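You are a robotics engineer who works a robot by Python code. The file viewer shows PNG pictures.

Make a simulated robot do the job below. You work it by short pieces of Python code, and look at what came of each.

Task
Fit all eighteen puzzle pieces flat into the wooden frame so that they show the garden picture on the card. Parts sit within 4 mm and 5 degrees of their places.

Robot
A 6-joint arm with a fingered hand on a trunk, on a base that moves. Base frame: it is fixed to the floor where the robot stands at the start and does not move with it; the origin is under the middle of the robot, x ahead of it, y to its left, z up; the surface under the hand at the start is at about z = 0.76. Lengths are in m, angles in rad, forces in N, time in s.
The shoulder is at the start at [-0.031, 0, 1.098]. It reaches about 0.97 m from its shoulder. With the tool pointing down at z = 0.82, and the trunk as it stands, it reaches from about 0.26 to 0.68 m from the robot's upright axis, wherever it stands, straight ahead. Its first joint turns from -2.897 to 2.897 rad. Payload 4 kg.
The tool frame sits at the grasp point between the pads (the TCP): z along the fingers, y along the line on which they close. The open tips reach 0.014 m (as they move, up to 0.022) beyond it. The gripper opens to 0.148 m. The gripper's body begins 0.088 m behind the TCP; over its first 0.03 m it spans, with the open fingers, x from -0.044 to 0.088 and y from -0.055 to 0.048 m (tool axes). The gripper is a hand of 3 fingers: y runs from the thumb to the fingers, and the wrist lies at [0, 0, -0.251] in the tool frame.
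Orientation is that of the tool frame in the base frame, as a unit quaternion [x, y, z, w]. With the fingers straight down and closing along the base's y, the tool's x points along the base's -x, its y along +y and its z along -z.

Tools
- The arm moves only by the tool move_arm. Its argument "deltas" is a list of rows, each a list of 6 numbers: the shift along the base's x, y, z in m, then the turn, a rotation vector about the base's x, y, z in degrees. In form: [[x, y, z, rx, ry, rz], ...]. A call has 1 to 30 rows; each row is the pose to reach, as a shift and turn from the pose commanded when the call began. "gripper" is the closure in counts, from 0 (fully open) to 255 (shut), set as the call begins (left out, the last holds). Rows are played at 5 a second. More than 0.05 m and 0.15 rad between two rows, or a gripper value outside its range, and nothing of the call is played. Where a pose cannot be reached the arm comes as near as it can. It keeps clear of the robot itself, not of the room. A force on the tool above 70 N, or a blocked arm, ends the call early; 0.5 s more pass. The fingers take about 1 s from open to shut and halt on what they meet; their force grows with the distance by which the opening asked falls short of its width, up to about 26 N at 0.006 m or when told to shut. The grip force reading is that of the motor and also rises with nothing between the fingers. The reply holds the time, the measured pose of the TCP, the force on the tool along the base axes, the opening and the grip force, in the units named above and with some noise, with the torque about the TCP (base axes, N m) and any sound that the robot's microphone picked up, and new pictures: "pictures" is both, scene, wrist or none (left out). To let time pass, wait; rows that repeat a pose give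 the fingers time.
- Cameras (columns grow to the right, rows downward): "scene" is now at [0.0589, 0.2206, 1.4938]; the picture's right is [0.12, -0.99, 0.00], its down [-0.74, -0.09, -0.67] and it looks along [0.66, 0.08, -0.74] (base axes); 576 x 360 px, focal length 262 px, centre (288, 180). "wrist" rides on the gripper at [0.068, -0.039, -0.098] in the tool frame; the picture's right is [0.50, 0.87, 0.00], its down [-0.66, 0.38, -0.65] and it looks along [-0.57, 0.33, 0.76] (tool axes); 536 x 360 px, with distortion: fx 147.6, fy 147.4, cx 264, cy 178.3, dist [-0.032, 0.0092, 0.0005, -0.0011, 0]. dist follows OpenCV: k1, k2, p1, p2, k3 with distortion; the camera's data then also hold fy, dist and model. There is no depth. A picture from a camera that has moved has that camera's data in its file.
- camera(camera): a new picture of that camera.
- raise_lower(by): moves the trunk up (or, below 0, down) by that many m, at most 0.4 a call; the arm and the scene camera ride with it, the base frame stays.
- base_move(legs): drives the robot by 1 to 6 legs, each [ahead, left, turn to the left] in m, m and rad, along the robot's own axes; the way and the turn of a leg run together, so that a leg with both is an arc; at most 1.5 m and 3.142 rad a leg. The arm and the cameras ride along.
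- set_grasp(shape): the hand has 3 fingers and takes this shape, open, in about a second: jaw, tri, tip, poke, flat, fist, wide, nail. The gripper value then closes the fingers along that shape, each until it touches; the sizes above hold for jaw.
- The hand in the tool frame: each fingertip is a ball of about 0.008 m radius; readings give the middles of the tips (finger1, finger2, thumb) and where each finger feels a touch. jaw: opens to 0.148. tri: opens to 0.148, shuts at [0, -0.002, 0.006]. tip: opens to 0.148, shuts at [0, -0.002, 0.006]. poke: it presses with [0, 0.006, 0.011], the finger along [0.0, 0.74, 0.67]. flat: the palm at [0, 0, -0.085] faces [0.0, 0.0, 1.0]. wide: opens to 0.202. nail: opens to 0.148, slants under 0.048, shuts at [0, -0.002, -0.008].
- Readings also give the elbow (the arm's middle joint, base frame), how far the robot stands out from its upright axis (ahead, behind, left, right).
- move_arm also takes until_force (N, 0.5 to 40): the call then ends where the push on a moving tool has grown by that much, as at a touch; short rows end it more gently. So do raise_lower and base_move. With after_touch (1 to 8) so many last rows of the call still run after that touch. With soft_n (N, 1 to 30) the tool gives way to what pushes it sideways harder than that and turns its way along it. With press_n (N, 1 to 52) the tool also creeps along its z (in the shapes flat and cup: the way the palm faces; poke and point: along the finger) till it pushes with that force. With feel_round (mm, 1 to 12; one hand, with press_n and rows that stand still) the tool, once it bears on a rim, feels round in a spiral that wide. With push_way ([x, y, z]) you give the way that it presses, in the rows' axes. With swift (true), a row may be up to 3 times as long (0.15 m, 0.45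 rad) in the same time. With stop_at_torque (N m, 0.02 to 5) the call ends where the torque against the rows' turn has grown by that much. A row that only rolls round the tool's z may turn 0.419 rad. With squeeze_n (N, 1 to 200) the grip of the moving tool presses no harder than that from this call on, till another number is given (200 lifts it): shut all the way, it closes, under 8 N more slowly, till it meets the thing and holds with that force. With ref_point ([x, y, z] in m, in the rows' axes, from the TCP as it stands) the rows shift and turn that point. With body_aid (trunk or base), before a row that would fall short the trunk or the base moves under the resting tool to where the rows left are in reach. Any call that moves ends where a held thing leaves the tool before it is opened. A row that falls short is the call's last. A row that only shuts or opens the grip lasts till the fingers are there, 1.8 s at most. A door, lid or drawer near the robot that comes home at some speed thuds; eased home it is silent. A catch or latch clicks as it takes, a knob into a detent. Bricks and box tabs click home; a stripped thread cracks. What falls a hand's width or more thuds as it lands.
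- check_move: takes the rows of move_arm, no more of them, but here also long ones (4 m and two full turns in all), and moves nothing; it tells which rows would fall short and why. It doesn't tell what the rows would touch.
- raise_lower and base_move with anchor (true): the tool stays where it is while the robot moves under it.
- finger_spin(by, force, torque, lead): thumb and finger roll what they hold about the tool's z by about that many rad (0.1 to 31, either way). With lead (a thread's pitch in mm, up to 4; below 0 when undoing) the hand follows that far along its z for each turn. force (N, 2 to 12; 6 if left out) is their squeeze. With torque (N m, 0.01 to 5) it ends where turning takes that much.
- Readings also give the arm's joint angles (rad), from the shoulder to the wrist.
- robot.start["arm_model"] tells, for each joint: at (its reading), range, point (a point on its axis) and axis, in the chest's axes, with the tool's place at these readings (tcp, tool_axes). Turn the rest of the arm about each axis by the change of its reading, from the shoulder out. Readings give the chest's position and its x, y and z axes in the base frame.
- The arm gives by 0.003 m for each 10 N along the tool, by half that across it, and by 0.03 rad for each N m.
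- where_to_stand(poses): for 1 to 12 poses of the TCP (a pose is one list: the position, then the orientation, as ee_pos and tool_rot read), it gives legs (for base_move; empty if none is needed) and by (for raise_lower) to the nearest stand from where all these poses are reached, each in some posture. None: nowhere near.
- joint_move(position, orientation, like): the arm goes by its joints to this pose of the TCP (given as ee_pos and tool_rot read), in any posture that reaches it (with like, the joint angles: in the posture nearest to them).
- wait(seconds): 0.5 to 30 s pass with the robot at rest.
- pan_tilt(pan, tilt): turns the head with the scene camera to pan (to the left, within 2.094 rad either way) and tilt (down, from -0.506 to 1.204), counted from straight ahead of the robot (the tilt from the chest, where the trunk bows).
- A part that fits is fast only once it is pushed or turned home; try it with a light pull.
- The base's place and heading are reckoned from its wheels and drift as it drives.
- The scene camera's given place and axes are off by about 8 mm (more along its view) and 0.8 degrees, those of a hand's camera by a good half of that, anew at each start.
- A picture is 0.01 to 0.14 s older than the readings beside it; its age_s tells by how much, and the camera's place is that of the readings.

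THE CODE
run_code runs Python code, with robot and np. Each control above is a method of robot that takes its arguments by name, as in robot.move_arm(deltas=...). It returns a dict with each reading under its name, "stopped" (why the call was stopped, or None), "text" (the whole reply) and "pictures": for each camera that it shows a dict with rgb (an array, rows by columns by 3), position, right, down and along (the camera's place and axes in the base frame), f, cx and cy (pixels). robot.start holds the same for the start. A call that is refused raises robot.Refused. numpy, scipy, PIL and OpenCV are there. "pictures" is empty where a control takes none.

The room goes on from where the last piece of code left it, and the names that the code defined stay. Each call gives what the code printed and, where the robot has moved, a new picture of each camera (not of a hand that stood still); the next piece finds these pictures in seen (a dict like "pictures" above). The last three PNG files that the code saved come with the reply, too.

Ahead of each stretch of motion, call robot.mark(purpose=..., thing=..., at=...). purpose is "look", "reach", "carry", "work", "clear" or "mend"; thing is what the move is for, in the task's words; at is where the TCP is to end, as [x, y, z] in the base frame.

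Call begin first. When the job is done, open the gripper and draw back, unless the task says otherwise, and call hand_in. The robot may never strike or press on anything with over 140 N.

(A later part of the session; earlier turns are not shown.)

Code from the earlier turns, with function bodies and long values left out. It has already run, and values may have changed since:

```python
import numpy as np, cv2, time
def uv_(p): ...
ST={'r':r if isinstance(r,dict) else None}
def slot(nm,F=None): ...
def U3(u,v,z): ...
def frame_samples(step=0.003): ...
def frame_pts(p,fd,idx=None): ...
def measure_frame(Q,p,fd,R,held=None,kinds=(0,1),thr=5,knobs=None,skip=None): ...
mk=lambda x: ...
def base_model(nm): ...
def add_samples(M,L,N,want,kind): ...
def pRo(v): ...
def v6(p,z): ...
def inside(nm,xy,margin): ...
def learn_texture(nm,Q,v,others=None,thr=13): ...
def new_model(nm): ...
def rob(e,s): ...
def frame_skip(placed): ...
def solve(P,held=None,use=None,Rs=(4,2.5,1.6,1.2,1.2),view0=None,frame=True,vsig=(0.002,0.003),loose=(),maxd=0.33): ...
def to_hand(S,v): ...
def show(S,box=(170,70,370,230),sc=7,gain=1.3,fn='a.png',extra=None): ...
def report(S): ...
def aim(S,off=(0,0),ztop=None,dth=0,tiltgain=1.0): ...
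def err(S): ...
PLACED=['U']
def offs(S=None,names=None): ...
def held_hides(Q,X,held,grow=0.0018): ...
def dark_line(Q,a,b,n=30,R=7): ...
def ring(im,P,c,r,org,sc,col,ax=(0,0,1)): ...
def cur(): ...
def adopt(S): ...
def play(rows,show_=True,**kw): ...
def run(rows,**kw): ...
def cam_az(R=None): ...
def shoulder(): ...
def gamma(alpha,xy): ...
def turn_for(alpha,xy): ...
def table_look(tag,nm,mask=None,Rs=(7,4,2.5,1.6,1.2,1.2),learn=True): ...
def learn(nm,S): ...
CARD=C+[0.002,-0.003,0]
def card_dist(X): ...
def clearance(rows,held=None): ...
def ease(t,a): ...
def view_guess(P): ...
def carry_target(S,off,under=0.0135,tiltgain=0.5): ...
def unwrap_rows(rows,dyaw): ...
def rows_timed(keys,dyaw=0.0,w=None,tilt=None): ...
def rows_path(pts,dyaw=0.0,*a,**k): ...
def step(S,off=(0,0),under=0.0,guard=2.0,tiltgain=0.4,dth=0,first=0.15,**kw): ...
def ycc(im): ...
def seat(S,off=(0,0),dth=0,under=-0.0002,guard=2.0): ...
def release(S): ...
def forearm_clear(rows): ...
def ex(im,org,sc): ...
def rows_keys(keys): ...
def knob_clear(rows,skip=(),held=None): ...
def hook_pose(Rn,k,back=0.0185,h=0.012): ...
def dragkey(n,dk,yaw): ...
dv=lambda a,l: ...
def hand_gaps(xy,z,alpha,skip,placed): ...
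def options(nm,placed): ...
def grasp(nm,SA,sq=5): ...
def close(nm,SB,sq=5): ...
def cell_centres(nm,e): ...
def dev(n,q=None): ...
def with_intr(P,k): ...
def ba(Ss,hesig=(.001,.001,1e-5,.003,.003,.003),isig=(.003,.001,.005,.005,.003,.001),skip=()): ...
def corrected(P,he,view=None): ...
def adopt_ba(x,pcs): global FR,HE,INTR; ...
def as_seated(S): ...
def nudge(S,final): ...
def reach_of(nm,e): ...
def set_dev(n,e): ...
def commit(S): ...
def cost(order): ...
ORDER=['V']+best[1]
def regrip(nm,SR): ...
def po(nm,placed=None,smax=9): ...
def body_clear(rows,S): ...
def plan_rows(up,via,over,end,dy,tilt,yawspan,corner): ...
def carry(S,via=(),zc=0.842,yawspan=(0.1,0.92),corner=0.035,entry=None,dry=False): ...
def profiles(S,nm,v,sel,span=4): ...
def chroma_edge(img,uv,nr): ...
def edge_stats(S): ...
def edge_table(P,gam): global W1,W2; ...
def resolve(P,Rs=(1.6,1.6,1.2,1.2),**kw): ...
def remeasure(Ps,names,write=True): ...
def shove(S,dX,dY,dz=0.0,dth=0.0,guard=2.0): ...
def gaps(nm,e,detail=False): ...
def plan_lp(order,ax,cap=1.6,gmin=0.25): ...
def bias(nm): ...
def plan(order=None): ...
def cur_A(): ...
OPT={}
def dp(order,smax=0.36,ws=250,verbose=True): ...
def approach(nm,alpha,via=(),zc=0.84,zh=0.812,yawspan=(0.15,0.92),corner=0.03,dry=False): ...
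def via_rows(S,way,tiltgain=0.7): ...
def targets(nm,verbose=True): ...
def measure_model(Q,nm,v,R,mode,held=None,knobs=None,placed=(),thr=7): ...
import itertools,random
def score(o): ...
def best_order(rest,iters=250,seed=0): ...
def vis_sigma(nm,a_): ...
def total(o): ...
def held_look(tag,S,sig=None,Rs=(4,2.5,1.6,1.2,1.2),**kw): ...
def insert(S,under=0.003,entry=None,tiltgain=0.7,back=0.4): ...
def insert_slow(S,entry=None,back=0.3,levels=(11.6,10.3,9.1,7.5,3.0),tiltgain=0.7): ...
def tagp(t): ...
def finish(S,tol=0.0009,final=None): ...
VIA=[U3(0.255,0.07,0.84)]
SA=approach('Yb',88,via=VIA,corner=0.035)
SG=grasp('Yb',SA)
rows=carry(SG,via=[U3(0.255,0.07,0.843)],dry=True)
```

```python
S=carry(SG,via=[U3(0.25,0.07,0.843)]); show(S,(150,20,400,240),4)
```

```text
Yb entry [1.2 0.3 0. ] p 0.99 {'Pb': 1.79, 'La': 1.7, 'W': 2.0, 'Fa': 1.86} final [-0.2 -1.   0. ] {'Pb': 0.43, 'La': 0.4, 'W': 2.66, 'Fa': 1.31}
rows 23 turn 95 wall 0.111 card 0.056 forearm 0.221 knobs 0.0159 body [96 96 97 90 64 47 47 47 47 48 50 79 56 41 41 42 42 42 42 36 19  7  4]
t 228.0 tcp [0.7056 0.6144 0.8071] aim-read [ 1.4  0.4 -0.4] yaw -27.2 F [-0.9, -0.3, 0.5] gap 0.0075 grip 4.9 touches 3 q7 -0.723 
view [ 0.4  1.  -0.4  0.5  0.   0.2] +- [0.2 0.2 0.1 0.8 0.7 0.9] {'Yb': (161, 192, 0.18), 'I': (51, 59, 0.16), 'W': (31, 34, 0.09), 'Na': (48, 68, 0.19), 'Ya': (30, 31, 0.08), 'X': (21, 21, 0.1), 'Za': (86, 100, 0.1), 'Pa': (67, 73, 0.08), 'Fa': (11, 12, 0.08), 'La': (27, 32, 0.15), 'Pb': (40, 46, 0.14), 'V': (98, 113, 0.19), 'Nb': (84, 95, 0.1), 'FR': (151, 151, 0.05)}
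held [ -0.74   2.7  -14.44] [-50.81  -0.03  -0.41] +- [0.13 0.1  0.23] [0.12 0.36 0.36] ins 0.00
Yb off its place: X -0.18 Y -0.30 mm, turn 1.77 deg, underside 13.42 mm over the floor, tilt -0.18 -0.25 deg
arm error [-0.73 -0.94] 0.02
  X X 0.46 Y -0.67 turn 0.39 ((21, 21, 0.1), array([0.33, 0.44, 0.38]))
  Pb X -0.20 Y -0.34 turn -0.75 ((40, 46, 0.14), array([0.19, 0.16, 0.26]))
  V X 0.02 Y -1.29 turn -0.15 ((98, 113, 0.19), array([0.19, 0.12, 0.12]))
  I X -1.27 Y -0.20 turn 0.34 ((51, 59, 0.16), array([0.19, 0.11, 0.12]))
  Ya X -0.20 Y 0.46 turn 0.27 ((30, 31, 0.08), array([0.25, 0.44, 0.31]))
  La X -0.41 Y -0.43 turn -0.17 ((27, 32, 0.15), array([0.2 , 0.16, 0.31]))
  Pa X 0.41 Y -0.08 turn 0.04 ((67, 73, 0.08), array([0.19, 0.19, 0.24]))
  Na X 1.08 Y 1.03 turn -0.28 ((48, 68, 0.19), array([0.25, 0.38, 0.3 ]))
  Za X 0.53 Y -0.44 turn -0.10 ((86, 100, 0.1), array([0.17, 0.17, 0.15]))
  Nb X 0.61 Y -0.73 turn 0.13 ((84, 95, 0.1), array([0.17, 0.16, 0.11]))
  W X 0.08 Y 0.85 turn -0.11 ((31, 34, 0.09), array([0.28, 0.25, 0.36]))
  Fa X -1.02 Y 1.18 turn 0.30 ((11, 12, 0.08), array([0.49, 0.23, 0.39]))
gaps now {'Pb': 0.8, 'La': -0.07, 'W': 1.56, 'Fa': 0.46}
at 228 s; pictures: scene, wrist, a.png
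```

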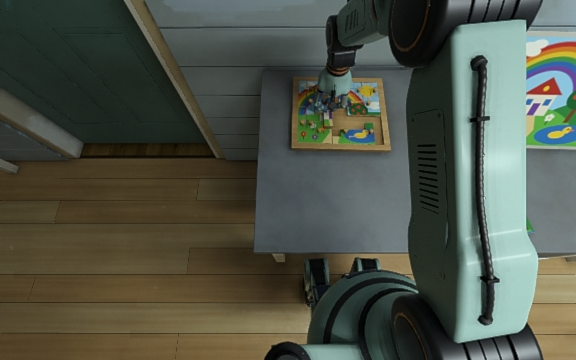

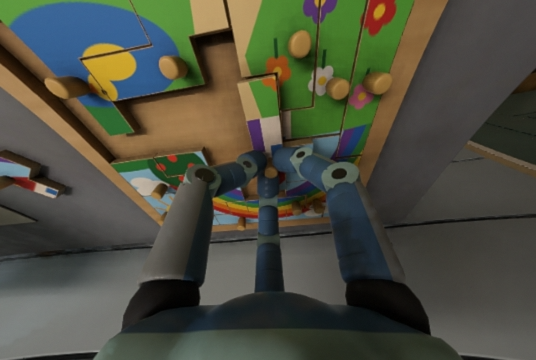

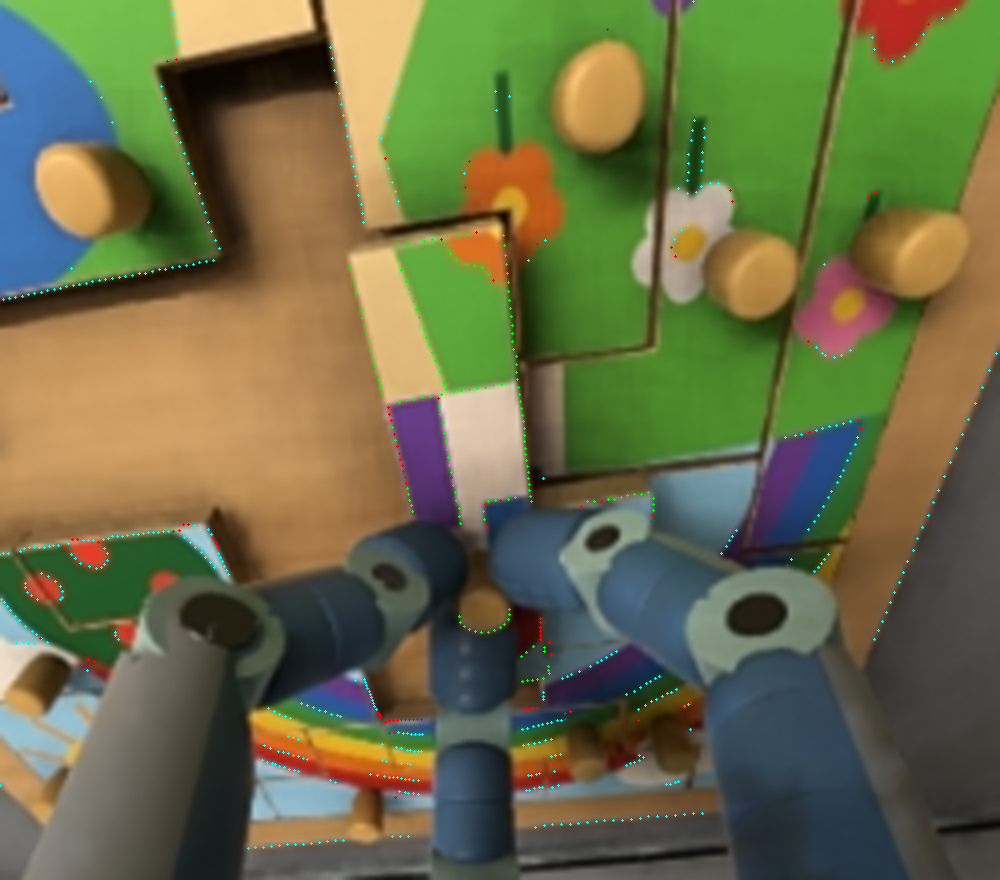

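```python
S=insert(S,back=0.3)
if S['under']<0.0055: S,ok=finish(S,tol=0.0011,final=np.array([-0.0004,-0.0009,0]))
show(S,(170,20,370,240),4)
```

```text
Yb entry [1.2 0.3 0. ] p 0.99 {'Pb': 1.8, 'La': 1.73, 'W': 2.0, 'Fa': 1.86} final [-0.2 -1.   0. ] {'Pb': 0.47, 'La': 0.43, 'W': 2.66, 'Fa': 1.31}
cmd [  0.47  -1.1  -10.42] [ 0.13  0.17 -1.77]
t 228.9 tcp [0.7065 0.6126 0.797 ] aim-read [-0.1  1.6 -0.7] yaw -28.8 F [0.6, 0.3, -0.1] gap 0.0078 grip 5.1 touches 3 q7 -0.703 
view [ 0.6  1.9  0.1 -0.5 -1.6 -1.2] +- [0.2 0.1 0.1 0.7 0.6 0.8] {'Yb': (156, 187, 0.15), 'I': (41, 50, 0.14), 'W': (31, 32, 0.08), 'Na': (40, 61, 0.16), 'Ya': (33, 34, 0.08), 'X': (22, 23, 0.06), 'Za': (95, 111, 0.15), 'Pa': (62, 66, 0.08), 'Fa': (20, 21, 0.12), 'Fb': (75, 87, 0.15), 'La': (27, 32, 0.13), 'Pb': (51, 53, 0.12), 'V': (80, 99, 0.16), 'Nb': (82, 110, 0.15), 'FR': (148, 148, 0.04)}
held [ -0.57   2.72 -14.25] [-51.94   0.28  -0.67] +- [0.13 0.08 0.23] [0.1  0.36 0.42] ins 0.04
Yb off its place: X 0.85 Y 0.91 mm, turn -1.04 deg, underside 3.97 mm over the floor, tilt 0.25 -0.55 deg
arm error [-0.18  0.72] 0.78
gaps now {'Pb': 0.74, 'La': 1.07, 'W': 1.91, 'Fa': 0.54}
cmd [-1.95  0.89 -4.07] [0.   0.   1.04]
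t 229.7 tcp [0.7058 0.614  0.7938] aim-read [-0.6  1.4 -0.8] yaw -28.0 F [0.6, -0.8, -0.5] gap 0.0078 grip 5.1 touches 3 q7 -0.716 
view [-0.8  1.3 -0.9 -0.   0.6  0.2] +- [0.2 0.1 0.1 0.7 0.6 0.9] {'Yb': (124, 179, 0.24), 'I': (45, 54, 0.14), 'W': (30, 31, 0.06), 'Na': (46, 63, 0.2), 'Ya': (32, 32, 0.11), 'X': (21, 21, 0.1), 'Za': (92, 105, 0.11), 'Pa': (62, 66, 0.08), 'La': (26, 30, 0.15), 'Pb': (38, 43, 0.11), 'V': (88, 97, 0.15), 'Nb': (90, 110, 0.18), 'FR': (146, 146, 0.04)}
held [ -0.43   2.71 -14.29] [-52.26   0.07  -0.66] +- [0.15 0.12 0.26] [0.16 0.38 0.41] ins 0.08
Yb off its place: X -0.16 Y -1.01 mm, turn -0.52 deg, underside -0.23 mm over the floor, tilt 0.09 -0.46 deg
arm error [ 0.13 -0.22] -0.10
Yb off its place: X -0.34 Y -1.12 mm, turn -0.47 deg, underside -0.00 mm over the floor, tilt 0.01 -0.00 deg
(101, 115, 0.18) {'Pb': 0.08, 'La': 0.5, 'W': 2.7, 'Fa': 1.07}
miss 0.58
at 230 s; pictures: scene, wrist, a.png
```

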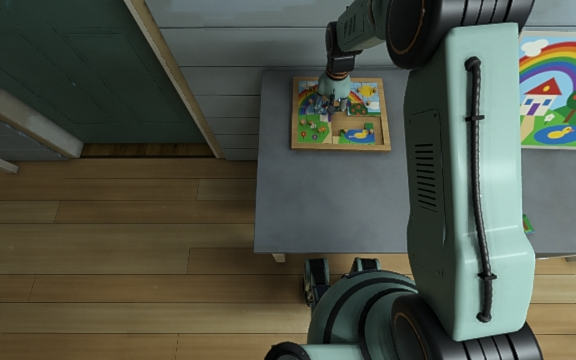

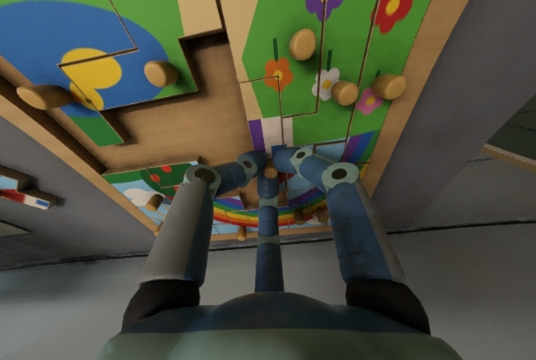

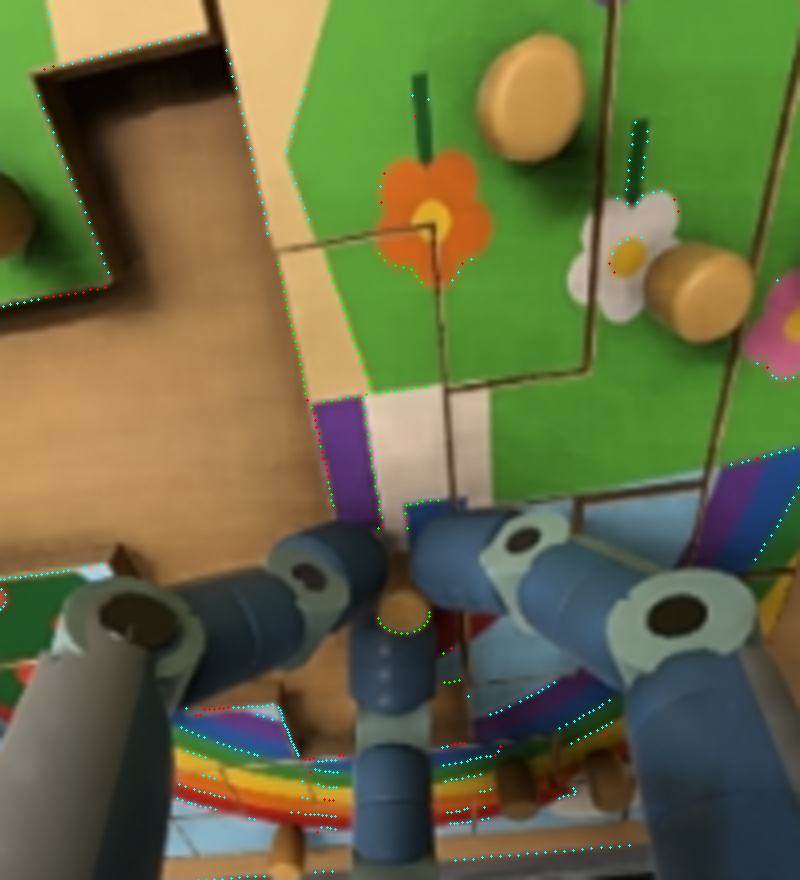

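```python
S=release(S); print({n:(dev(n)*[1e3,1e3,57.3]).round(2).tolist() for n in PLACED}); print(cur_A()); rest=[n for n in ORDER if n not in PLACED]; OPT.clear()
for o in itertools.permutations(rest):
    sc=score(list(o))
    if sc<0.8: print(o,round(sc,3),round(dp(list(o),verbose=False)))
plan(); dp(rest); po('Fb',smax=0.36)
```

```text
t 230.7 tcp [0.7057 0.6139 0.7938] aim-read [-0.7  1.4 -1. ] yaw -28.0 F [-0.2, -0.2, 0.3] gap 0.0267 grip 0.2 touches 0 q7 -0.716 ['mean force: [0.08, 0.22, 0.11]']
view [-0.9  1.3 -0.9 -0.1  0.5  0. ] +- [0.2 0.1 0.1 0.7 0.7 0.9] {'I': (43, 52, 0.12), 'W': (55, 60, 0.06), 'Na': (43, 58, 0.2), 'Ya': (28, 28, 0.12), 'X': (34, 36, 0.12), 'Za': (63, 72, 0.1), 'Pa': (47, 50, 0.08), 'Yb': (99, 116, 0.16), 'La': (26, 31, 0.17), 'Pb': (40, 44, 0.1), 'V': (86, 98, 0.17), 'Nb': (89, 110, 0.18), 'FR': (140, 140, 0.04)}
  X X 0.40 Y -0.67 turn 0.38 ((34, 36, 0.12), array([0.31, 0.41, 0.38]))
  Pb X -0.50 Y -0.46 turn -0.47 ((40, 44, 0.1), array([0.19, 0.15, 0.26]))
  V X -0.04 Y -1.24 turn 0.00 ((86, 98, 0.17), array([0.2 , 0.12, 0.14]))
  I X -1.31 Y -0.14 turn 0.28 ((43, 52, 0.12), array([0.19, 0.11, 0.12]))
  Ya X -0.19 Y 0.46 turn 0.26 ((28, 28, 0.12), array([0.27, 0.45, 0.32]))
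  La X -0.56 Y -0.58 turn -0.19 ((26, 31, 0.17), array([0.2 , 0.16, 0.32]))
  Pa X 0.48 Y -0.06 turn -0.06 ((47, 50, 0.08), array([0.2 , 0.26, 0.25]))
  Na X 1.03 Y 0.97 turn -0.11 ((43, 58, 0.2), array([0.24, 0.33, 0.28]))
  Za X 0.48 Y -0.54 turn 0.03 ((63, 72, 0.1), array([0.22, 0.19, 0.28]))
  Nb X 0.46 Y -1.03 turn 0.46 ((89, 110, 0.18), array([0.16, 0.16, 0.08]))
  W X 0.16 Y 0.87 turn -0.04 ((55, 60, 0.06), array([0.23, 0.21, 0.31]))
  Yb X -0.37 Y -1.19 turn -0.37 ((99, 116, 0.16), array([0.17, 0.17, 0.15]))
{'U': [0.98, 0.0, 0.19], 'X': [0.5, -0.55, 0.33], 'Pb': [-0.44, -0.43, -0.54], 'V': [-0.03, -1.16, 0.01], 'I': [-1.3, -0.13, 0.28], 'Ya': [-0.1, 0.45, 0.4], 'La': [-0.53, -0.53, -0.16], 'Pa': [0.55, 0.0, 0.0], 'Na': [1.18, 0.91, -0.28], 'Za': [0.52, -0.45, -0.09], 'Nb': [0.48, -1.0, 0.44], 'W': [0.21, 0.69, -0.04], 'Fa': [-0.76, 1.08, 0.36], 'Yb': [-0.36, -1.17, -0.41]}
181.9544190432938
('Fb', 'T', 'Lb', 'Zb') 0.504 808
('Fb', 'T', 'Zb', 'Lb') 0.504 806
('Fb', 'Lb', 'T', 'Zb') 0.504 890
('Fb', 'Lb', 'Zb', 'T') 0.502 855
('Fb', 'Zb', 'T', 'Lb') 0.546 831
('Fb', 'Zb', 'Lb', 'T') 0.546 880
('T', 'Fb', 'Lb', 'Zb') 0.504 890
('T', 'Fb', 'Zb', 'Lb') 0.504 856
('T', 'Lb', 'Fb', 'Zb') 0.504 836
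('T', 'Lb', 'Zb', 'Fb') 0.472 798
('T', 'Zb', 'Fb', 'Lb') 0.569 860
('T', 'Zb', 'Lb', 'Fb') 0.569 797
('Lb', 'Fb', 'T', 'Zb') 0.504 899
('Lb', 'Fb', 'Zb', 'T') 0.502 890
('Lb', 'T', 'Fb', 'Zb') 0.504 941
('Lb', 'T', 'Zb', 'Fb') 0.472 898
('Lb', 'Zb', 'Fb', 'T') 0.572 884
('Lb', 'Zb', 'T', 'Fb') 0.574 905
('Zb', 'Fb', 'T', 'Lb') 0.702 802
('Zb', 'Fb', 'Lb', 'T') 0.702 882
('Zb', 'T', 'Fb', 'Lb') 0.703 892
('Zb', 'T', 'Lb', 'Fb') 0.703 806
('Zb', 'Lb', 'Fb', 'T') 0.702 826
('Zb', 'Lb', 'T', 'Fb') 0.703 880
cost -36.49
Fb  final -0.54  0.20 room 1.16 1.36
T   final -0.54 -1.00 room 1.42 1.60
Lb  final -0.00 -0.00 room 1.02 1.00
Zb  final -0.00 -0.00 room 1.26 1.27
Fb  al  135  turn in   -47 carry   149  A2  284 sig 0.33 knob 0.009 wall 0.092
T   al -115  turn in   -39 carry  -169  A2   76 sig 0.26 knob 0.007 wall 0.164
Lb  al   10  turn in   -66 carry   135  A2  145 sig 0.30 knob 0.017 wall 0.180
Zb  al  150  turn in     5 carry   -12  A2  138 sig 0.29 knob 0.014 wall 0.152
{'al': -150.0, 'A1': 210.0, 'A2': -0.943, 'sig': 0.265, 'knob': 0.005, 'wall': 0.051}
{'al': -145.0, 'A1': 215.0, 'A2': 4.057, 'sig': 0.268, 'knob': 0.008, 'wall': 0.05}
{'al': -140.0, 'A1': 220.0, 'A2': 9.057, 'sig': 0.32, 'knob': 0.01, 'wall': 0.049}
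{'al': -135.0, 'A1': 225.0, 'A2': 14.057, 'sig': 0.303, 'knob': 0.012, 'wall': 0.049}
{'al': -130.0, 'A1': 230.0, 'A2': 19.057, 'sig': 0.314, 'knob': 0.015, 'wall': 0.049}
{'al': -125.0, 'A1': 235.0, 'A2': 24.057, 'sig': 0.352, 'knob': 0.017, 'wall': 0.051}
{'al': -30.0, 'A1': -30.0, 'A2': 119.057, 'sig': 0.325, 'knob': 0.005, 'wall': 0.098}
{'al': -25.0, 'A1': -25.0, 'A2': 124.057, 'sig': 0.311, 'knob': 0.008, 'wall': 0.098}
{'al': -20.0, 'A1': -20.0, 'A2': 129.057, 'sig': 0.298, 'knob': 0.01, 'wall': 0.098}
{'al': -15.0, 'A1': -15.0, 'A2': 134.057, 'sig': 0.303, 'knob': 0.012, 'wall': 0.098}
{'al': -10.0, 'A1': -10.0, 'A2': 139.057, 'sig': 0.302, 'knob': 0.015, 'wall': 0.096}
{'al': -5.0, 'A1': -5.0, 'A2': 144.057, 'sig': 0.307, 'knob': 0.017, 'wall': 0.094}
{'al': 0.0, 'A1': 0.0, 'A2': 149.057, 'sig': 0.348, 'knob': 0.016, 'wall': 0.092}
{'al': 115.0, 'A1': 115.0, 'A2': 264.057, 'sig': 0.36, 'knob': 0.017, 'wall': 0.098}
{'al': 130.0, 'A1': 130.0, 'A2': 279.057, 'sig': 0.334, 'knob': 0.011, 'wall': 0.094}
{'al': 135.0, 'A1': 135.0, 'A2': 284.057, 'sig': 0.33, 'knob': 0.009, 'wall': 0.092}
{'al': 140.0, 'A1': 140.0, 'A2': 289.057, 'sig': 0.335, 'knob': 0.006, 'wall': 0.089}
at 231 s; pictures: scene, wrist
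```

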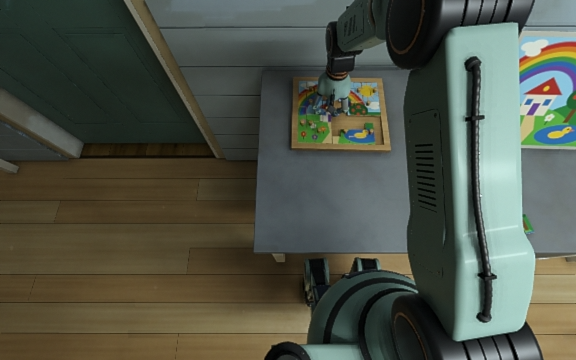

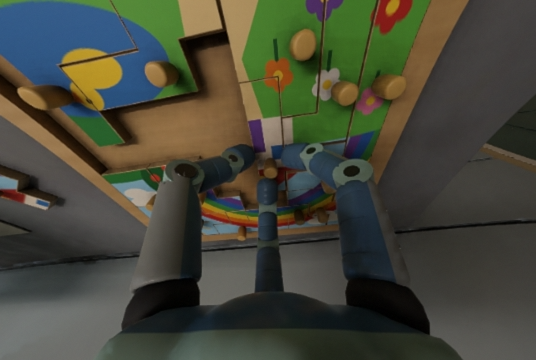

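```python
for n,d_ in dict(V=[0,-.97,.05],I=[-1,-.05,.15],La=[-.4,-.42,-.14],Pb=[-.33,-.35,-.6],Nb=[.58,-.85,.35],Yb=[-.25,-1.05,-.4],Za=[.58,-.35,-.1],Na=[1.05,.88,-.22],W=[.2,.72,-.08]).items(): set_dev(n,d_)
ORDER[:]=['T','Lb','Zb','Fb']; plan(); dp(ORDER); po('T',smax=0.36)
```

```text
cost -36.45
T   final -1.00 -1.05 room 1.41 1.60
Lb  final -0.00 -0.00 room 1.00 1.00
Zb  final  0.58 -1.05 room 1.50 1.25
Fb  final -0.00 -0.00 room 1.19 1.35
T   al -125  turn in    53 carry  -169  A2   66 sig 0.27 knob 0.007 wall 0.162
Lb  al   10  turn in   -56 carry   135  A2  145 sig 0.30 knob 0.017 wall 0.180
Zb  al  150  turn in     5 carry   -12  A2  138 sig 0.29 knob 0.014 wall 0.152
Fb  al  135  turn in    -3 carry   149  A2  284 sig 0.33 knob 0.009 wall 0.092
{'al': -130.0, 'A1': 230.0, 'A2': 61.133, 'sig': 0.31, 'knob': 0.006, 'wall': 0.156}
{'al': -125.0, 'A1': 235.0, 'A2': 66.133, 'sig': 0.271, 'knob': 0.007, 'wall': 0.162}
{'al': -120.0, 'A1': 240.0, 'A2': 71.133, 'sig': 0.263, 'knob': 0.009, 'wall': 0.164}
{'al': -115.0, 'A1': 245.0, 'A2': 76.133, 'sig': 0.261, 'knob': 0.007, 'wall': 0.164}
{'al': -10.0, 'A1': -10.0, 'A2': 181.133, 'sig': 0.311, 'knob': 0.006, 'wall': 0.165}
{'al': -5.0, 'A1': -5.0, 'A2': 186.133, 'sig': 0.291, 'knob': 0.007, 'wall': 0.164}
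{'al': 0.0, 'A1': 0.0, 'A2': 191.133, 'sig': 0.296, 'knob': 0.009, 'wall': 0.164}
{'al': 5.0, 'A1': 5.0, 'A2': 196.133, 'sig': 0.298, 'knob': 0.007, 'wall': 0.164}
{'al': 10.0, 'A1': 10.0, 'A2': 201.133, 'sig': 0.292, 'knob': 0.005, 'wall': 0.165}
at 231 s; pictures: none, as the robot has not moved
```

```python
rows=approach('T',-120,dry=True); w,c=clearance(rows)
via=() if c.min()>0.045 else [U3(0.262,0.10,0.84)]
SA=approach('T',-120,via=via); SG=grasp('T',SA); show(SG,(150,20,400,240),4); rows=carry(SG,dry=True)
```

```text
rows 17 turn 58 wall 0.114 card 0.068 forearm 0.205 knobs 0.0038
rows 17 turn 58 wall 0.114 card 0.068 forearm 0.205 knobs 0.0038
t 234.5 tcp [0.5989 0.1344 0.8124] aim-read [ 0.7  0.6 -0.4] yaw 30.2 F [0.5, 0.5, 0.5] gap 0.0266 grip 0.1 touches 0 q7 -2.813 
view [ 0.5  0.7 -0.8 -1.7 -2.7 -1.2] +- [0.5 0.6 0.3 1.1 1.1 1.7] {'Fb': (94, 151, 0.27), 'T': (79, 98, 0.09), 'Zb': (46, 49, 0.04), 'Lb': (198, 209, 0.16), 'FR': (95, 96, 0.1)}
T at [0.5994 0.1357] 89.0 knob in tool [-0.3  0.8 40.6]
t 235.3 tcp [0.5995 0.134  0.7868] aim-read [ 0.   2.1 -0.1] yaw 30.1 F [0.8, 0.2, 1.3] gap 0.0266 grip 0.1 touches 0 q7 -2.833 
view [-0.4  1.3 -0.5 -2.1 -3.2 -0.9] +- [0.5 0.5 0.2 0.9 1.  1.6] {'Fb': (85, 141, 0.23), 'T': (111, 131, 0.11), 'Zb': (39, 40, 0.08), 'Lb': (180, 210, 0.18), 'FR': (70, 70, 0.06)}
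T at [0.5991 0.1353] 89.0 knob in tool [-0.  -0.1 15.3]
learned 54 13
t 236.7 tcp [0.5994 0.1341 0.7872] aim-read [-0.3  1.2 -0.9] yaw 30.1 F [-0.5, 1.0, -0.4] gap 0.0104 grip 4.6 touches 3 q7 -2.833 ['mean force: [-0.19, -0.02, 0.12]']
view [-0.4  1.3 -0.7 -1.6 -3.2 -0.8] +- [0.3 0.3 0.2 0.7 0.7 0.8] {'T': (173, 196, 0.06), 'Fb': (76, 141, 0.36), 'Zb': (38, 40, 0.06), 'Lb': (176, 209, 0.15), 'FR': (64, 66, 0.07)}
held [  0.11   1.42 -15.04] [60.39  0.22 -0.6 ] +- [0.11 0.08 0.2 ] [0.13 0.19 0.29] ins 0.01
T entry [ 0.2  0.2 -0.1] p 0.97 {'Pb': 1.37, 'Nb': 1.32, 'Yb': 1.43} final [-0.9 -1.   0. ] {'Pb': 0.29, 'Nb': 0.61, 'Yb': 0.44}
rows 26 turn -170 wall 0.164 card 0.052 forearm 0.214 knobs 0.0082 body [ 67  68  73  77  80  83  91 106  97  84  76  73  48  41  41  41  41  42  42  42  42  42  36  25  11   3]
at 237 s; pictures: scene, wrist, a.png
```

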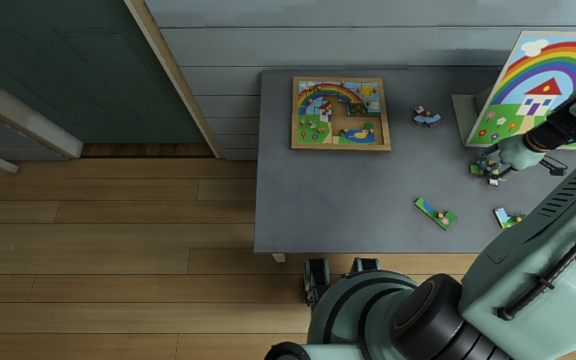

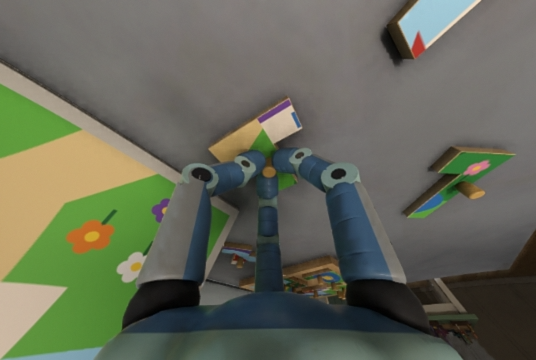

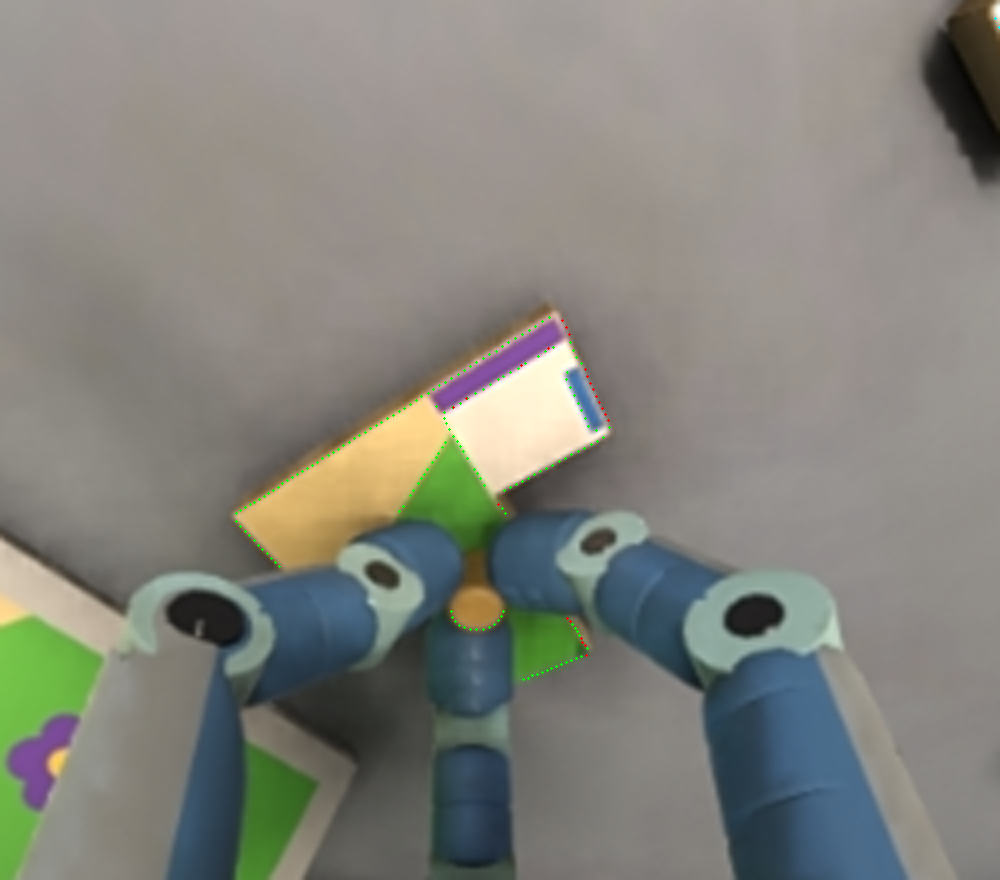

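```python
S=carry(SG); show(S,(150,20,400,240),4)
```

```text
T entry [ 0.2  0.2 -0.1] p 0.97 {'Pb': 1.37, 'Nb': 1.32, 'Yb': 1.43} final [-0.9 -1.   0. ] {'Pb': 0.29, 'Nb': 0.61, 'Yb': 0.44}
rows 26 turn -170 wall 0.164 card 0.052 forearm 0.214 knobs 0.0082 body [ 67  68  73  77  80  83  91 106  97  84  76  73  48  41  41  41  41  42  42  42  42  42  36  25  11   3]
t 242.4 tcp [0.665  0.5582 0.8087] aim-read [-0.7  0.3 -1.4] yaw -140.1 F [0.2, -0.3, -0.4] gap 0.0096 grip 5.2 touches 3 q7 1.155 
view [ 0.3  1.  -0.9 -0.4  0.6  1.7] +- [0.1 0.2 0.1 0.6 0.7 0.6] {'T': (163, 184, 0.11), 'I': (46, 50, 0.12), 'Na': (61, 61, 0.06), 'Ya': (25, 26, 0.07), 'X': (65, 66, 0.06), 'Za': (132, 140, 0.09), 'Pa': (27, 27, 0.12), 'Yb': (131, 167, 0.19), 'La': (40, 43, 0.15), 'Pb': (32, 33, 0.13), 'V': (93, 95, 0.05), 'Nb': (10, 11, 0.11), 'U': (89, 110, 0.17), 'FR': (159, 159, 0.05)}
held [  0.42   1.45 -15.05] [58.95  1.02 -1.1 ] +- [0.13 0.09 0.25] [0.14 0.29 0.39] ins 0.09
T off its place: X -0.24 Y 1.02 mm, turn -1.26 deg, underside 13.94 mm over the floor, tilt -1.02 -0.06 deg
arm error [-0.54  1.05] 0.46
  U X 1.15 Y 0.12 turn 0.28 ((89, 110, 0.17), array([0.13, 0.17, 0.2 ]))
  X X 0.26 Y -0.28 turn 0.36 ((65, 66, 0.06), array([0.14, 0.2 , 0.21]))
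  Pb X -0.59 Y -0.65 turn -0.50 ((32, 33, 0.13), array([0.16, 0.17, 0.24]))
  V X -0.19 Y -0.83 turn 0.14 ((93, 95, 0.05), array([0.16, 0.18, 0.23]))
  I X -1.36 Y -0.16 turn 0.07 ((46, 50, 0.12), array([0.12, 0.23, 0.24]))
  Ya X -0.13 Y 0.63 turn 0.28 ((25, 26, 0.07), array([0.15, 0.37, 0.31]))
  La X -0.63 Y -0.72 turn -0.28 ((40, 43, 0.15), array([0.14, 0.17, 0.19]))
  Pa X 0.41 Y -0.09 turn 0.01 ((27, 27, 0.12), array([0.22, 0.23, 0.37]))
  Na X 0.84 Y 1.07 turn -0.22 ((61, 61, 0.06), array([0.22, 0.27, 0.21]))
  Za X 0.52 Y -0.22 turn -0.18 ((132, 140, 0.09), array([0.13, 0.14, 0.12]))
  Nb X 0.90 Y -1.07 turn 0.28 ((10, 11, 0.11), array([0.36, 0.32, 0.32]))
  Yb X -0.16 Y -1.11 turn -0.64 ((131, 167, 0.19), array([0.13, 0.14, 0.1 ]))
gaps now {'Pb': 0.51, 'Nb': 1.61, 'Yb': 0.73}
at 242 s; pictures: scene, wrist, a.png
```

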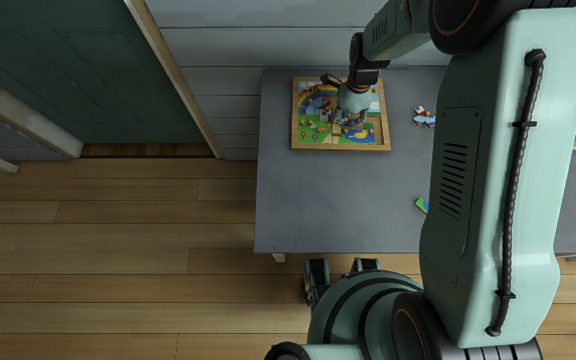

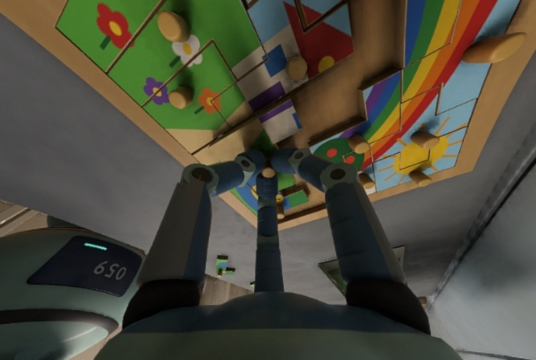

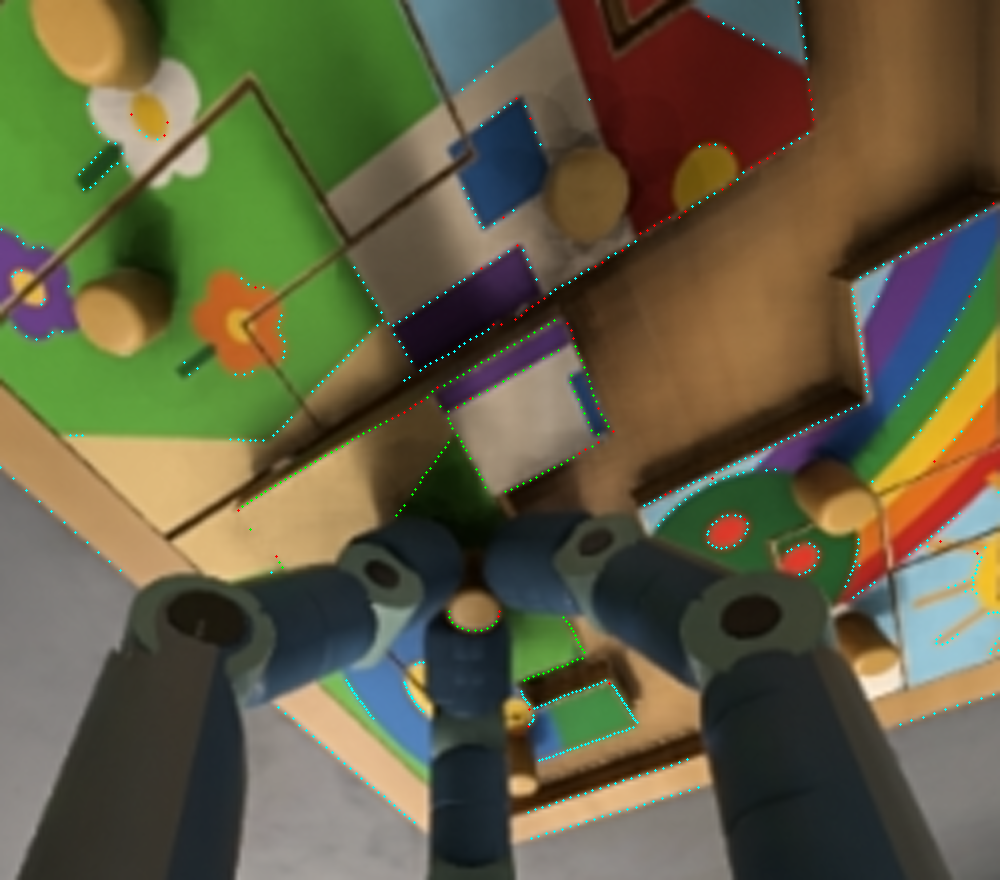

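```python
entry,final=targets('T'); entry[1]=0.0007
S=insert(S,entry=entry,back=0.3)
if S['under']<0.0055: S,ok=finish(S,tol=0.001,final=np.array([-0.0010,-0.0012,np.radians(-0.3)]))
show(S,(170,20,370,240),4)
```

```text
T entry [ 0.2  0.4 -0.3] p 0.98 {'Pb': 1.49, 'Nb': 1.37, 'Yb': 1.47} final [-0.9 -1.   0. ] {'Pb': 0.45, 'Nb': 0.61, 'Yb': 0.42}
cmd [  0.04  -0.47 -10.93] [0.71 0.05 0.96]
t 243.4 tcp [0.6647 0.559  0.7977] aim-read [ 0.6 -0.2 -0.8] yaw -139.0 F [0.2, -0.7, -0.2] gap 0.0096 grip 5.4 touches 3 q7 1.119 
view [ 0.6  0.5 -0.3  1.1  1.7  0. ] +- [0.1 0.1 0.1 0.6 0.7 0.7] {'T': (176, 194, 0.11), 'I': (39, 42, 0.14), 'Na': (60, 61, 0.06), 'Ya': (25, 26, 0.07), 'X': (65, 66, 0.07), 'Za': (121, 127, 0.09), 'Pa': (17, 17, 0.04), 'Yb': (111, 142, 0.17), 'La': (40, 43, 0.16), 'Pb': (31, 32, 0.09), 'V': (100, 101, 0.06), 'Nb': (10, 10, 0.14), 'U': (89, 108, 0.15), 'FR': (150, 150, 0.06)}
held [  0.46   1.52 -15.3 ] [58.85  1.08 -0.91] +- [0.13 0.09 0.24] [0.14 0.2  0.35] ins 0.09
T off its place: X -0.51 Y 1.17 mm, turn -0.33 deg, underside 3.29 mm over the floor, tilt -0.43 -0.20 deg
arm error [-0.69  0.16] 0.54
gaps now {'Pb': 0.94, 'Nb': 2.09, 'Yb': 0.75}
cmd [-2.42  0.06 -3.39] [0.   0.   0.03]
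t 244.7 tcp [0.6633 0.5595 0.7957] aim-read [0. 0. 0.] yaw -139.1 F [1.0, -0.7, -0.2] gap 0.0095 grip 4.9 touches 3 q7 1.121 ["stopped in row 2: the force on the tool changed by as much as was asked; the commanded pose now lies on the row's line, as far along as the tool got"]
view [-0.8 -0.1 -1.8  0.6 -0.1  2.1] +- [0.1 0.1 0.1 0.6 0.6 0.7] {'T': (159, 192, 0.12), 'I': (34, 39, 0.17), 'Na': (56, 58, 0.06), 'Ya': (21, 22, 0.05), 'X': (64, 67, 0.08), 'Za': (120, 127, 0.1), 'Pa': (20, 20, 0.07), 'Yb': (111, 143, 0.19), 'La': (38, 44, 0.19), 'Pb': (31, 32, 0.1), 'V': (97, 101, 0.07), 'Nb': (9, 14, 0.24), 'U': (90, 108, 0.14), 'FR': (146, 146, 0.05)}
held [  0.38   1.89 -15.35] [59.26  0.76 -0.87] +- [0.14 0.09 0.25] [0.14 0.21 0.35] ins 0.26
T off its place: X -0.65 Y -1.31 mm, turn 0.07 deg, underside -0.24 mm over the floor, tilt -0.17 -0.01 deg
arm error [-0.02 -0.81] -1.78
T off its place: X -1.04 Y -1.39 mm, turn -0.37 deg, underside -0.00 mm over the floor, tilt 0.00 0.00 deg
(114, 125, 0.08) {'Pb': 0.41, 'Nb': -0.03, 'Yb': 0.55}
miss 0.24
at 245 s; pictures: scene, wrist, a.png
```

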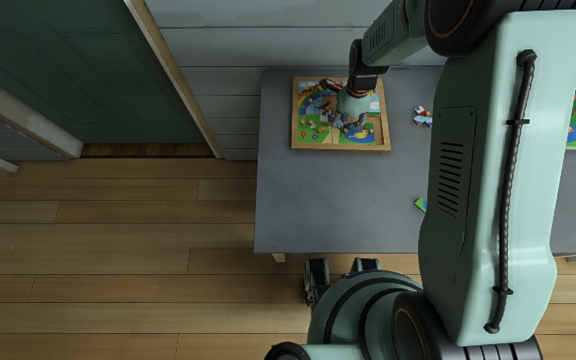

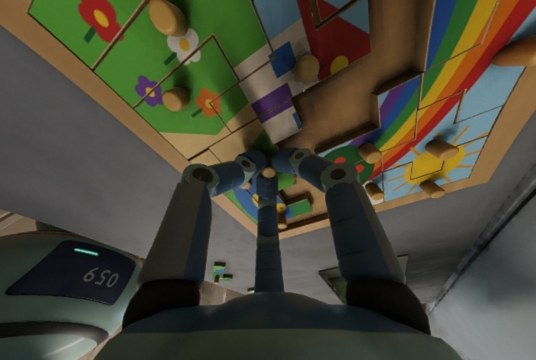

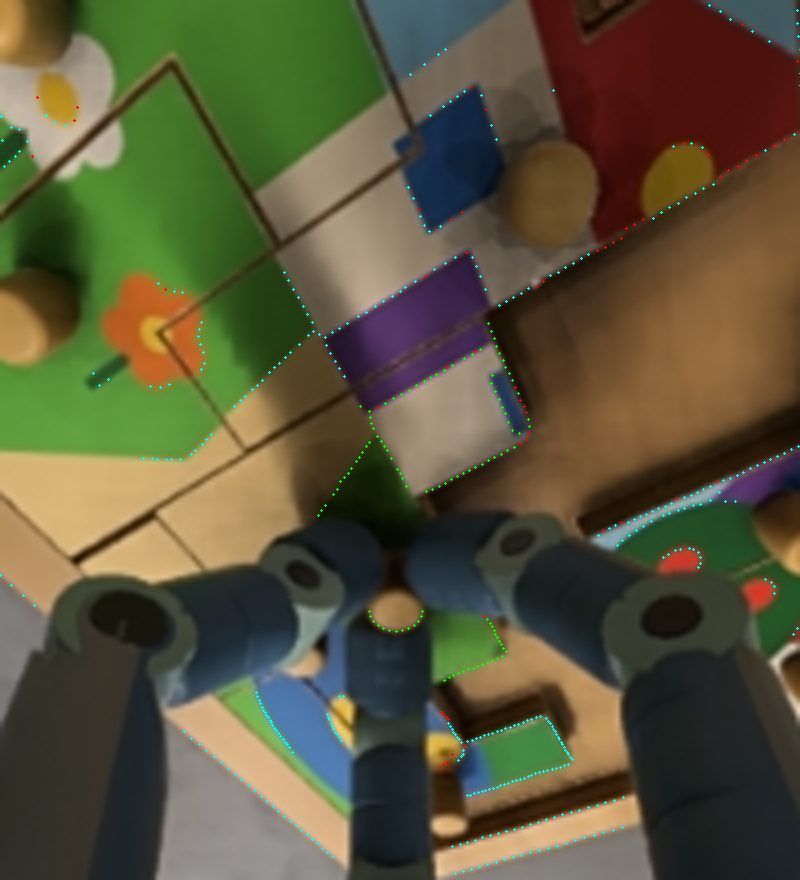

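```python
S=release(S); print({n:(dev(n)*[1e3,1e3,57.3]).round(2).tolist() for n in PLACED}); print(cur_A()); rest=[n for n in ORDER if n not in PLACED]; OPT.clear()
plan(); dp(rest); po('Lb',smax=0.36)
```

```text
t 245.7 tcp [0.6631 0.5594 0.7957] aim-read [-0.6 -0.  -1.8] yaw -139.1 F [0.3, -0.1, 0.4] gap 0.0257 grip 0.0 touches 0 q7 1.121 ['mean force: [0.09, 0.26, 0.32]']
view [-0.8 -0.  -1.8  0.5 -0.1  2. ] +- [0.1 0.1 0.1 0.6 0.6 0.6] {'I': (32, 38, 0.18), 'Na': (57, 58, 0.05), 'Ya': (22, 22, 0.04), 'X': (65, 67, 0.08), 'Za': (102, 104, 0.1), 'Yb': (112, 144, 0.18), 'La': (38, 44, 0.19), 'Pb': (32, 32, 0.09), 'T': (108, 115, 0.1), 'V': (95, 99, 0.07), 'Nb': (9, 11, 0.17), 'U': (85, 108, 0.16), 'FR': (145, 145, 0.05)}
  U X 1.06 Y 0.14 turn 0.32 ((85, 108, 0.16), array([0.12, 0.17, 0.18]))
  X X 0.41 Y -0.40 turn 0.35 ((65, 67, 0.08), array([0.15, 0.21, 0.22]))
  Pb X -0.87 Y -0.73 turn -0.50 ((32, 32, 0.09), array([0.16, 0.16, 0.2 ]))
  V X -0.30 Y -0.81 turn 0.13 ((95, 99, 0.07), array([0.16, 0.19, 0.22]))
  I X -1.40 Y -0.25 turn 0.04 ((32, 38, 0.18), array([0.13, 0.25, 0.27]))
  Ya X -0.10 Y 0.59 turn 0.32 ((22, 22, 0.04), array([0.16, 0.32, 0.31]))
  La X -0.71 Y -0.74 turn -0.31 ((38, 44, 0.19), array([0.14, 0.17, 0.18]))
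  Na X 0.75 Y 1.10 turn -0.22 ((57, 58, 0.05), array([0.23, 0.25, 0.21]))
  Za X 0.48 Y -0.23 turn -0.27 ((102, 104, 0.1), array([0.15, 0.14, 0.15]))
  Nb X 0.68 Y -1.01 turn 0.24 ((9, 11, 0.17), array([0.35, 0.43, 0.32]))
  Yb X -0.48 Y -1.10 turn -0.78 ((112, 144, 0.18), array([0.14, 0.14, 0.09]))
  T X -1.06 Y -1.37 turn -0.25 ((108, 115, 0.1), array([0.13, 0.15, 0.13]))
{'U': [0.98, 0.0, 0.19], 'X': [0.5, -0.55, 0.33], 'Pb': [-0.82, -0.7, -0.49], 'V': [0.0, -0.97, 0.05], 'I': [-1.35, -0.24, 0.05], 'Ya': [-0.13, 0.53, 0.36], 'La': [-0.67, -0.73, -0.29], 'Pa': [0.55, 0.0, 0.0], 'Na': [0.8, 1.08, -0.22], 'Za': [0.5, -0.25, -0.25], 'Nb': [0.58, -0.85, 0.35], 'W': [0.2, 0.72, -0.08], 'Fa': [-0.76, 1.08, 0.36], 'Yb': [-0.45, -1.11, -0.74], 'T': [-1.05, -1.37, -0.29]}
71.0361683710455
cost -26.97
Lb  final -0.00 -0.00 room 1.00 1.00
Zb  final  0.50 -1.11 room 1.53 1.30
Fb  final -0.00 -0.00 room 1.15 1.43
Lb  al   10  turn in   -61 carry   135  A2  145 sig 0.30 knob 0.017 wall 0.180
Zb  al  150  turn in     5 carry   -12  A2  138 sig 0.29 knob 0.014 wall 0.152
Fb  al  135  turn in    -3 carry   149  A2  284 sig 0.33 knob 0.009 wall 0.092
{'al': -135.0, 'A1': 225.0, 'A2': 0.079, 'sig': 0.253, 'knob': 0.006, 'wall': 0.133}
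{'al': -130.0, 'A1': 230.0, 'A2': 5.079, 'sig': 0.257, 'knob': 0.008, 'wall': 0.132}
{'al': -120.0, 'A1': 240.0, 'A2': 15.079, 'sig': 0.265, 'knob': 0.013, 'wall': 0.131}
{'al': -115.0, 'A1': 245.0, 'A2': 20.079, 'sig': 0.267, 'knob': 0.015, 'wall': 0.132}
{'al': -110.0, 'A1': 250.0, 'A2': 25.079, 'sig': 0.278, 'knob': 0.017, 'wall': 0.133}
{'al': -15.0, 'A1': -15.0, 'A2': 120.079, 'sig': 0.329, 'knob': 0.006, 'wall': 0.18}
{'al': -10.0, 'A1': -10.0, 'A2': 125.079, 'sig': 0.32, 'knob': 0.008, 'wall': 0.18}
{'al': -5.0, 'A1': -5.0, 'A2': 130.079, 'sig': 0.306, 'knob': 0.011, 'wall': 0.18}
{'al': 0.0, 'A1': 0.0, 'A2': 135.079, 'sig': 0.299, 'knob': 0.013, 'wall': 0.18}
{'al': 5.0, 'A1': 5.0, 'A2': 140.079, 'sig': 0.293, 'knob': 0.015, 'wall': 0.18}
{'al': 10.0, 'A1': 10.0, 'A2': 145.079, 'sig': 0.302, 'knob': 0.017, 'wall': 0.18}
{'al': 15.0, 'A1': 15.0, 'A2': 150.079, 'sig': 0.323, 'knob': 0.015, 'wall': 0.18}
at 246 s; pictures: scene, wrist
```

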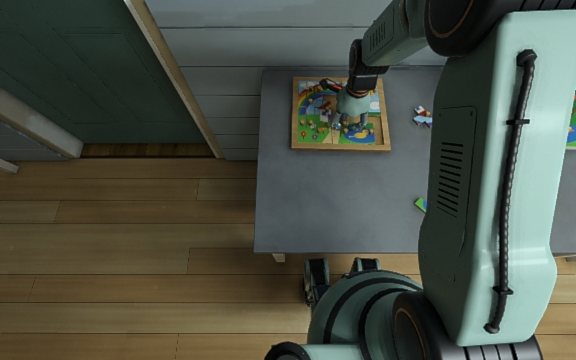

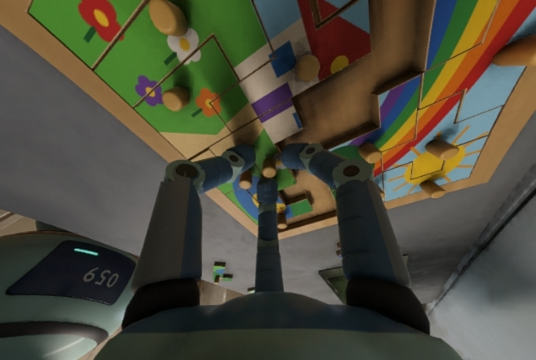

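```python
for n,d_ in dict(V=[-.08,-.9,.1],I=[-1,-.05,.1],La=[-.5,-.55,-.2],Pb=[-.6,-.55,-.5],Yb=[-.3,-1.08,-.7],Za=[.58,-.3,-.2],Na=[1.0,.92,-.22],T=[-.92,-1.35,-.29]).items(): set_dev(n,d_)
SA=approach('Lb',5); SG=grasp('Lb',SA); show(SG,(150,20,400,240),4,fn='b.png'); S=carry(SG); show(S,(150,20,400,240),4)
```

```text
rows 13 turn -66 wall 0.166 card 0.199 forearm 0.337 knobs 0.0047
t 248.8 tcp [0.4338 0.2678 0.8124] aim-read [-0.4  1.8 -0.4] yaw 154.8 F [0.3, -1.1, -0.1] gap 0.0262 grip 0.0 touches 0 q7 0.88 
view [ 0.1  1.2 -0.8 -0.3 -0.3  0.8] +- [0.9 0.8 0.3 0.9 2.  2.7] {'Zb': (182, 203, 0.11), 'Lb': (130, 142, 0.08), 'FR': (0, 0, 0)}
Lb at [0.432  0.2705] 145.5 knob in tool [-2.5 -0.6 40.7]
t 249.8 tcp [0.4326 0.2678 0.7879] aim-read [-1.   2.7 -1.2] yaw 154.9 F [0.1, 1.2, -0.2] gap 0.0262 grip 0.1 touches 0 q7 0.463 
view [-0.7  1.4 -1.3 -0.7 -0.3  0.1] +- [0.8 0.8 0.2 0.9 2.1 2.5] {'Zb': (133, 152, 0.13), 'Lb': (109, 114, 0.12), 'FR': (0, 0, 0)}
Lb at [0.4324 0.2705] 145.5 knob in tool [-0.1 -1.4 15.7]
learned 36 13
t 251.2 tcp [0.4328 0.2679 0.788 ] aim-read [-1.   1.3 -1.4] yaw 154.8 F [0.4, 0.0, -0.1] gap 0.0079 grip 4.6 touches 3 q7 0.464 ['mean force: [0.11, -0.3, 0.41]']
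view [-0.9  1.3 -1.4 -0.6  0.1  0.6] +- [0.4 0.4 0.3 0.8 0.9 1. ] {'Lb': (168, 182, 0.1), 'Zb': (131, 152, 0.13), 'FR': (0, 0, 0)}
held [ -0.09   0.58 -15.17] [-8.31  0.33 -0.19] +- [0.11 0.07 0.19] [0.13 0.26 0.3 ] ins -0.01
Lb entry [-0.1 -0.1  0.1] p 0.72 {'wall': 0.88, 'V': 1.03, 'Pa': 1.08, 'Za': 0.69} final [0. 0. 0.] {'wall': 1.0, 'V': 1.01, 'Pa': 1.0, 'Za': 0.56}
rows 22 turn 134 wall 0.180 card 0.173 forearm 0.276 knobs 0.0078 body [109 109 113 116 121 128 141 127 110  81  57  45  42  42  42  42  42  42  36  25  12   3]
t 256.0 tcp [0.6814 0.4556 0.8087] aim-read [ 1.4 -0.6 -1.2] yaw -71.5 F [-0.4, 0.2, -0.4] gap 0.008 grip 4.8 touches 3 q7 -0.272 
view [ 0.7  0.7 -1.4  0.8  1.6  2. ] +- [0.1 0.1 0.1 0.9 0.9 0.9] {'Lb': (151, 163, 0.1), 'Na': (94, 100, 0.04), 'Ya': (76, 76, 0.07), 'X': (41, 44, 0.13), 'Za': (171, 186, 0.15), 'Pa': (24, 27, 0.12), 'Fb': (144, 155, 0.13), 'Yb': (59, 68, 0.13), 'T': (99, 113, 0.1), 'V': (57, 57, 0.14), 'Nb': (28, 29, 0.08), 'FR': (105, 105, 0.05)}
held [ -0.51   0.47 -14.53] [-7.51 -0.01 -0.22] +- [0.14 0.07 0.22] [0.18 0.27 0.39] ins 0.09
Lb off its place: X -1.87 Y -0.73 mm, turn 0.86 deg, underside 13.98 mm over the floor, tilt -0.18 0.12 deg
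arm error [-1.41 -0.46] -0.16
  X X 0.49 Y -0.45 turn 0.36 ((41, 44, 0.13), array([0.28, 0.37, 0.31]))
  V X 0.35 Y -0.95 turn -0.03 ((57, 57, 0.14), array([0.13, 0.15, 0.2 ]))
  Ya X 0.05 Y 0.60 turn 0.37 ((76, 76, 0.07), array([0.18, 0.39, 0.25]))
  Pa X 0.52 Y -0.08 turn 0.00 ((24, 27, 0.12), array([0.21, 0.19, 0.29]))
  Na X 1.29 Y 0.88 turn -0.17 ((94, 100, 0.04), array([0.23, 0.38, 0.25]))
  Za X 0.64 Y -0.17 turn -0.19 ((171, 186, 0.15), array([0.13, 0.15, 0.1 ]))
  Nb X 0.98 Y -0.89 turn 0.29 ((28, 29, 0.08), array([0.26, 0.19, 0.28]))
  Yb X -0.67 Y -1.14 turn -1.01 ((59, 68, 0.13), array([0.18, 0.15, 0.14]))
  T X -0.94 Y -1.38 turn -0.25 ((99, 113, 0.1), array([0.13, 0.15, 0.11]))
gaps now {'wall': 0.08, 'V': -1.23, 'Pa': 1.53, 'Za': 1.54}
at 256 s; pictures: scene, wrist, b.png, a.png
```

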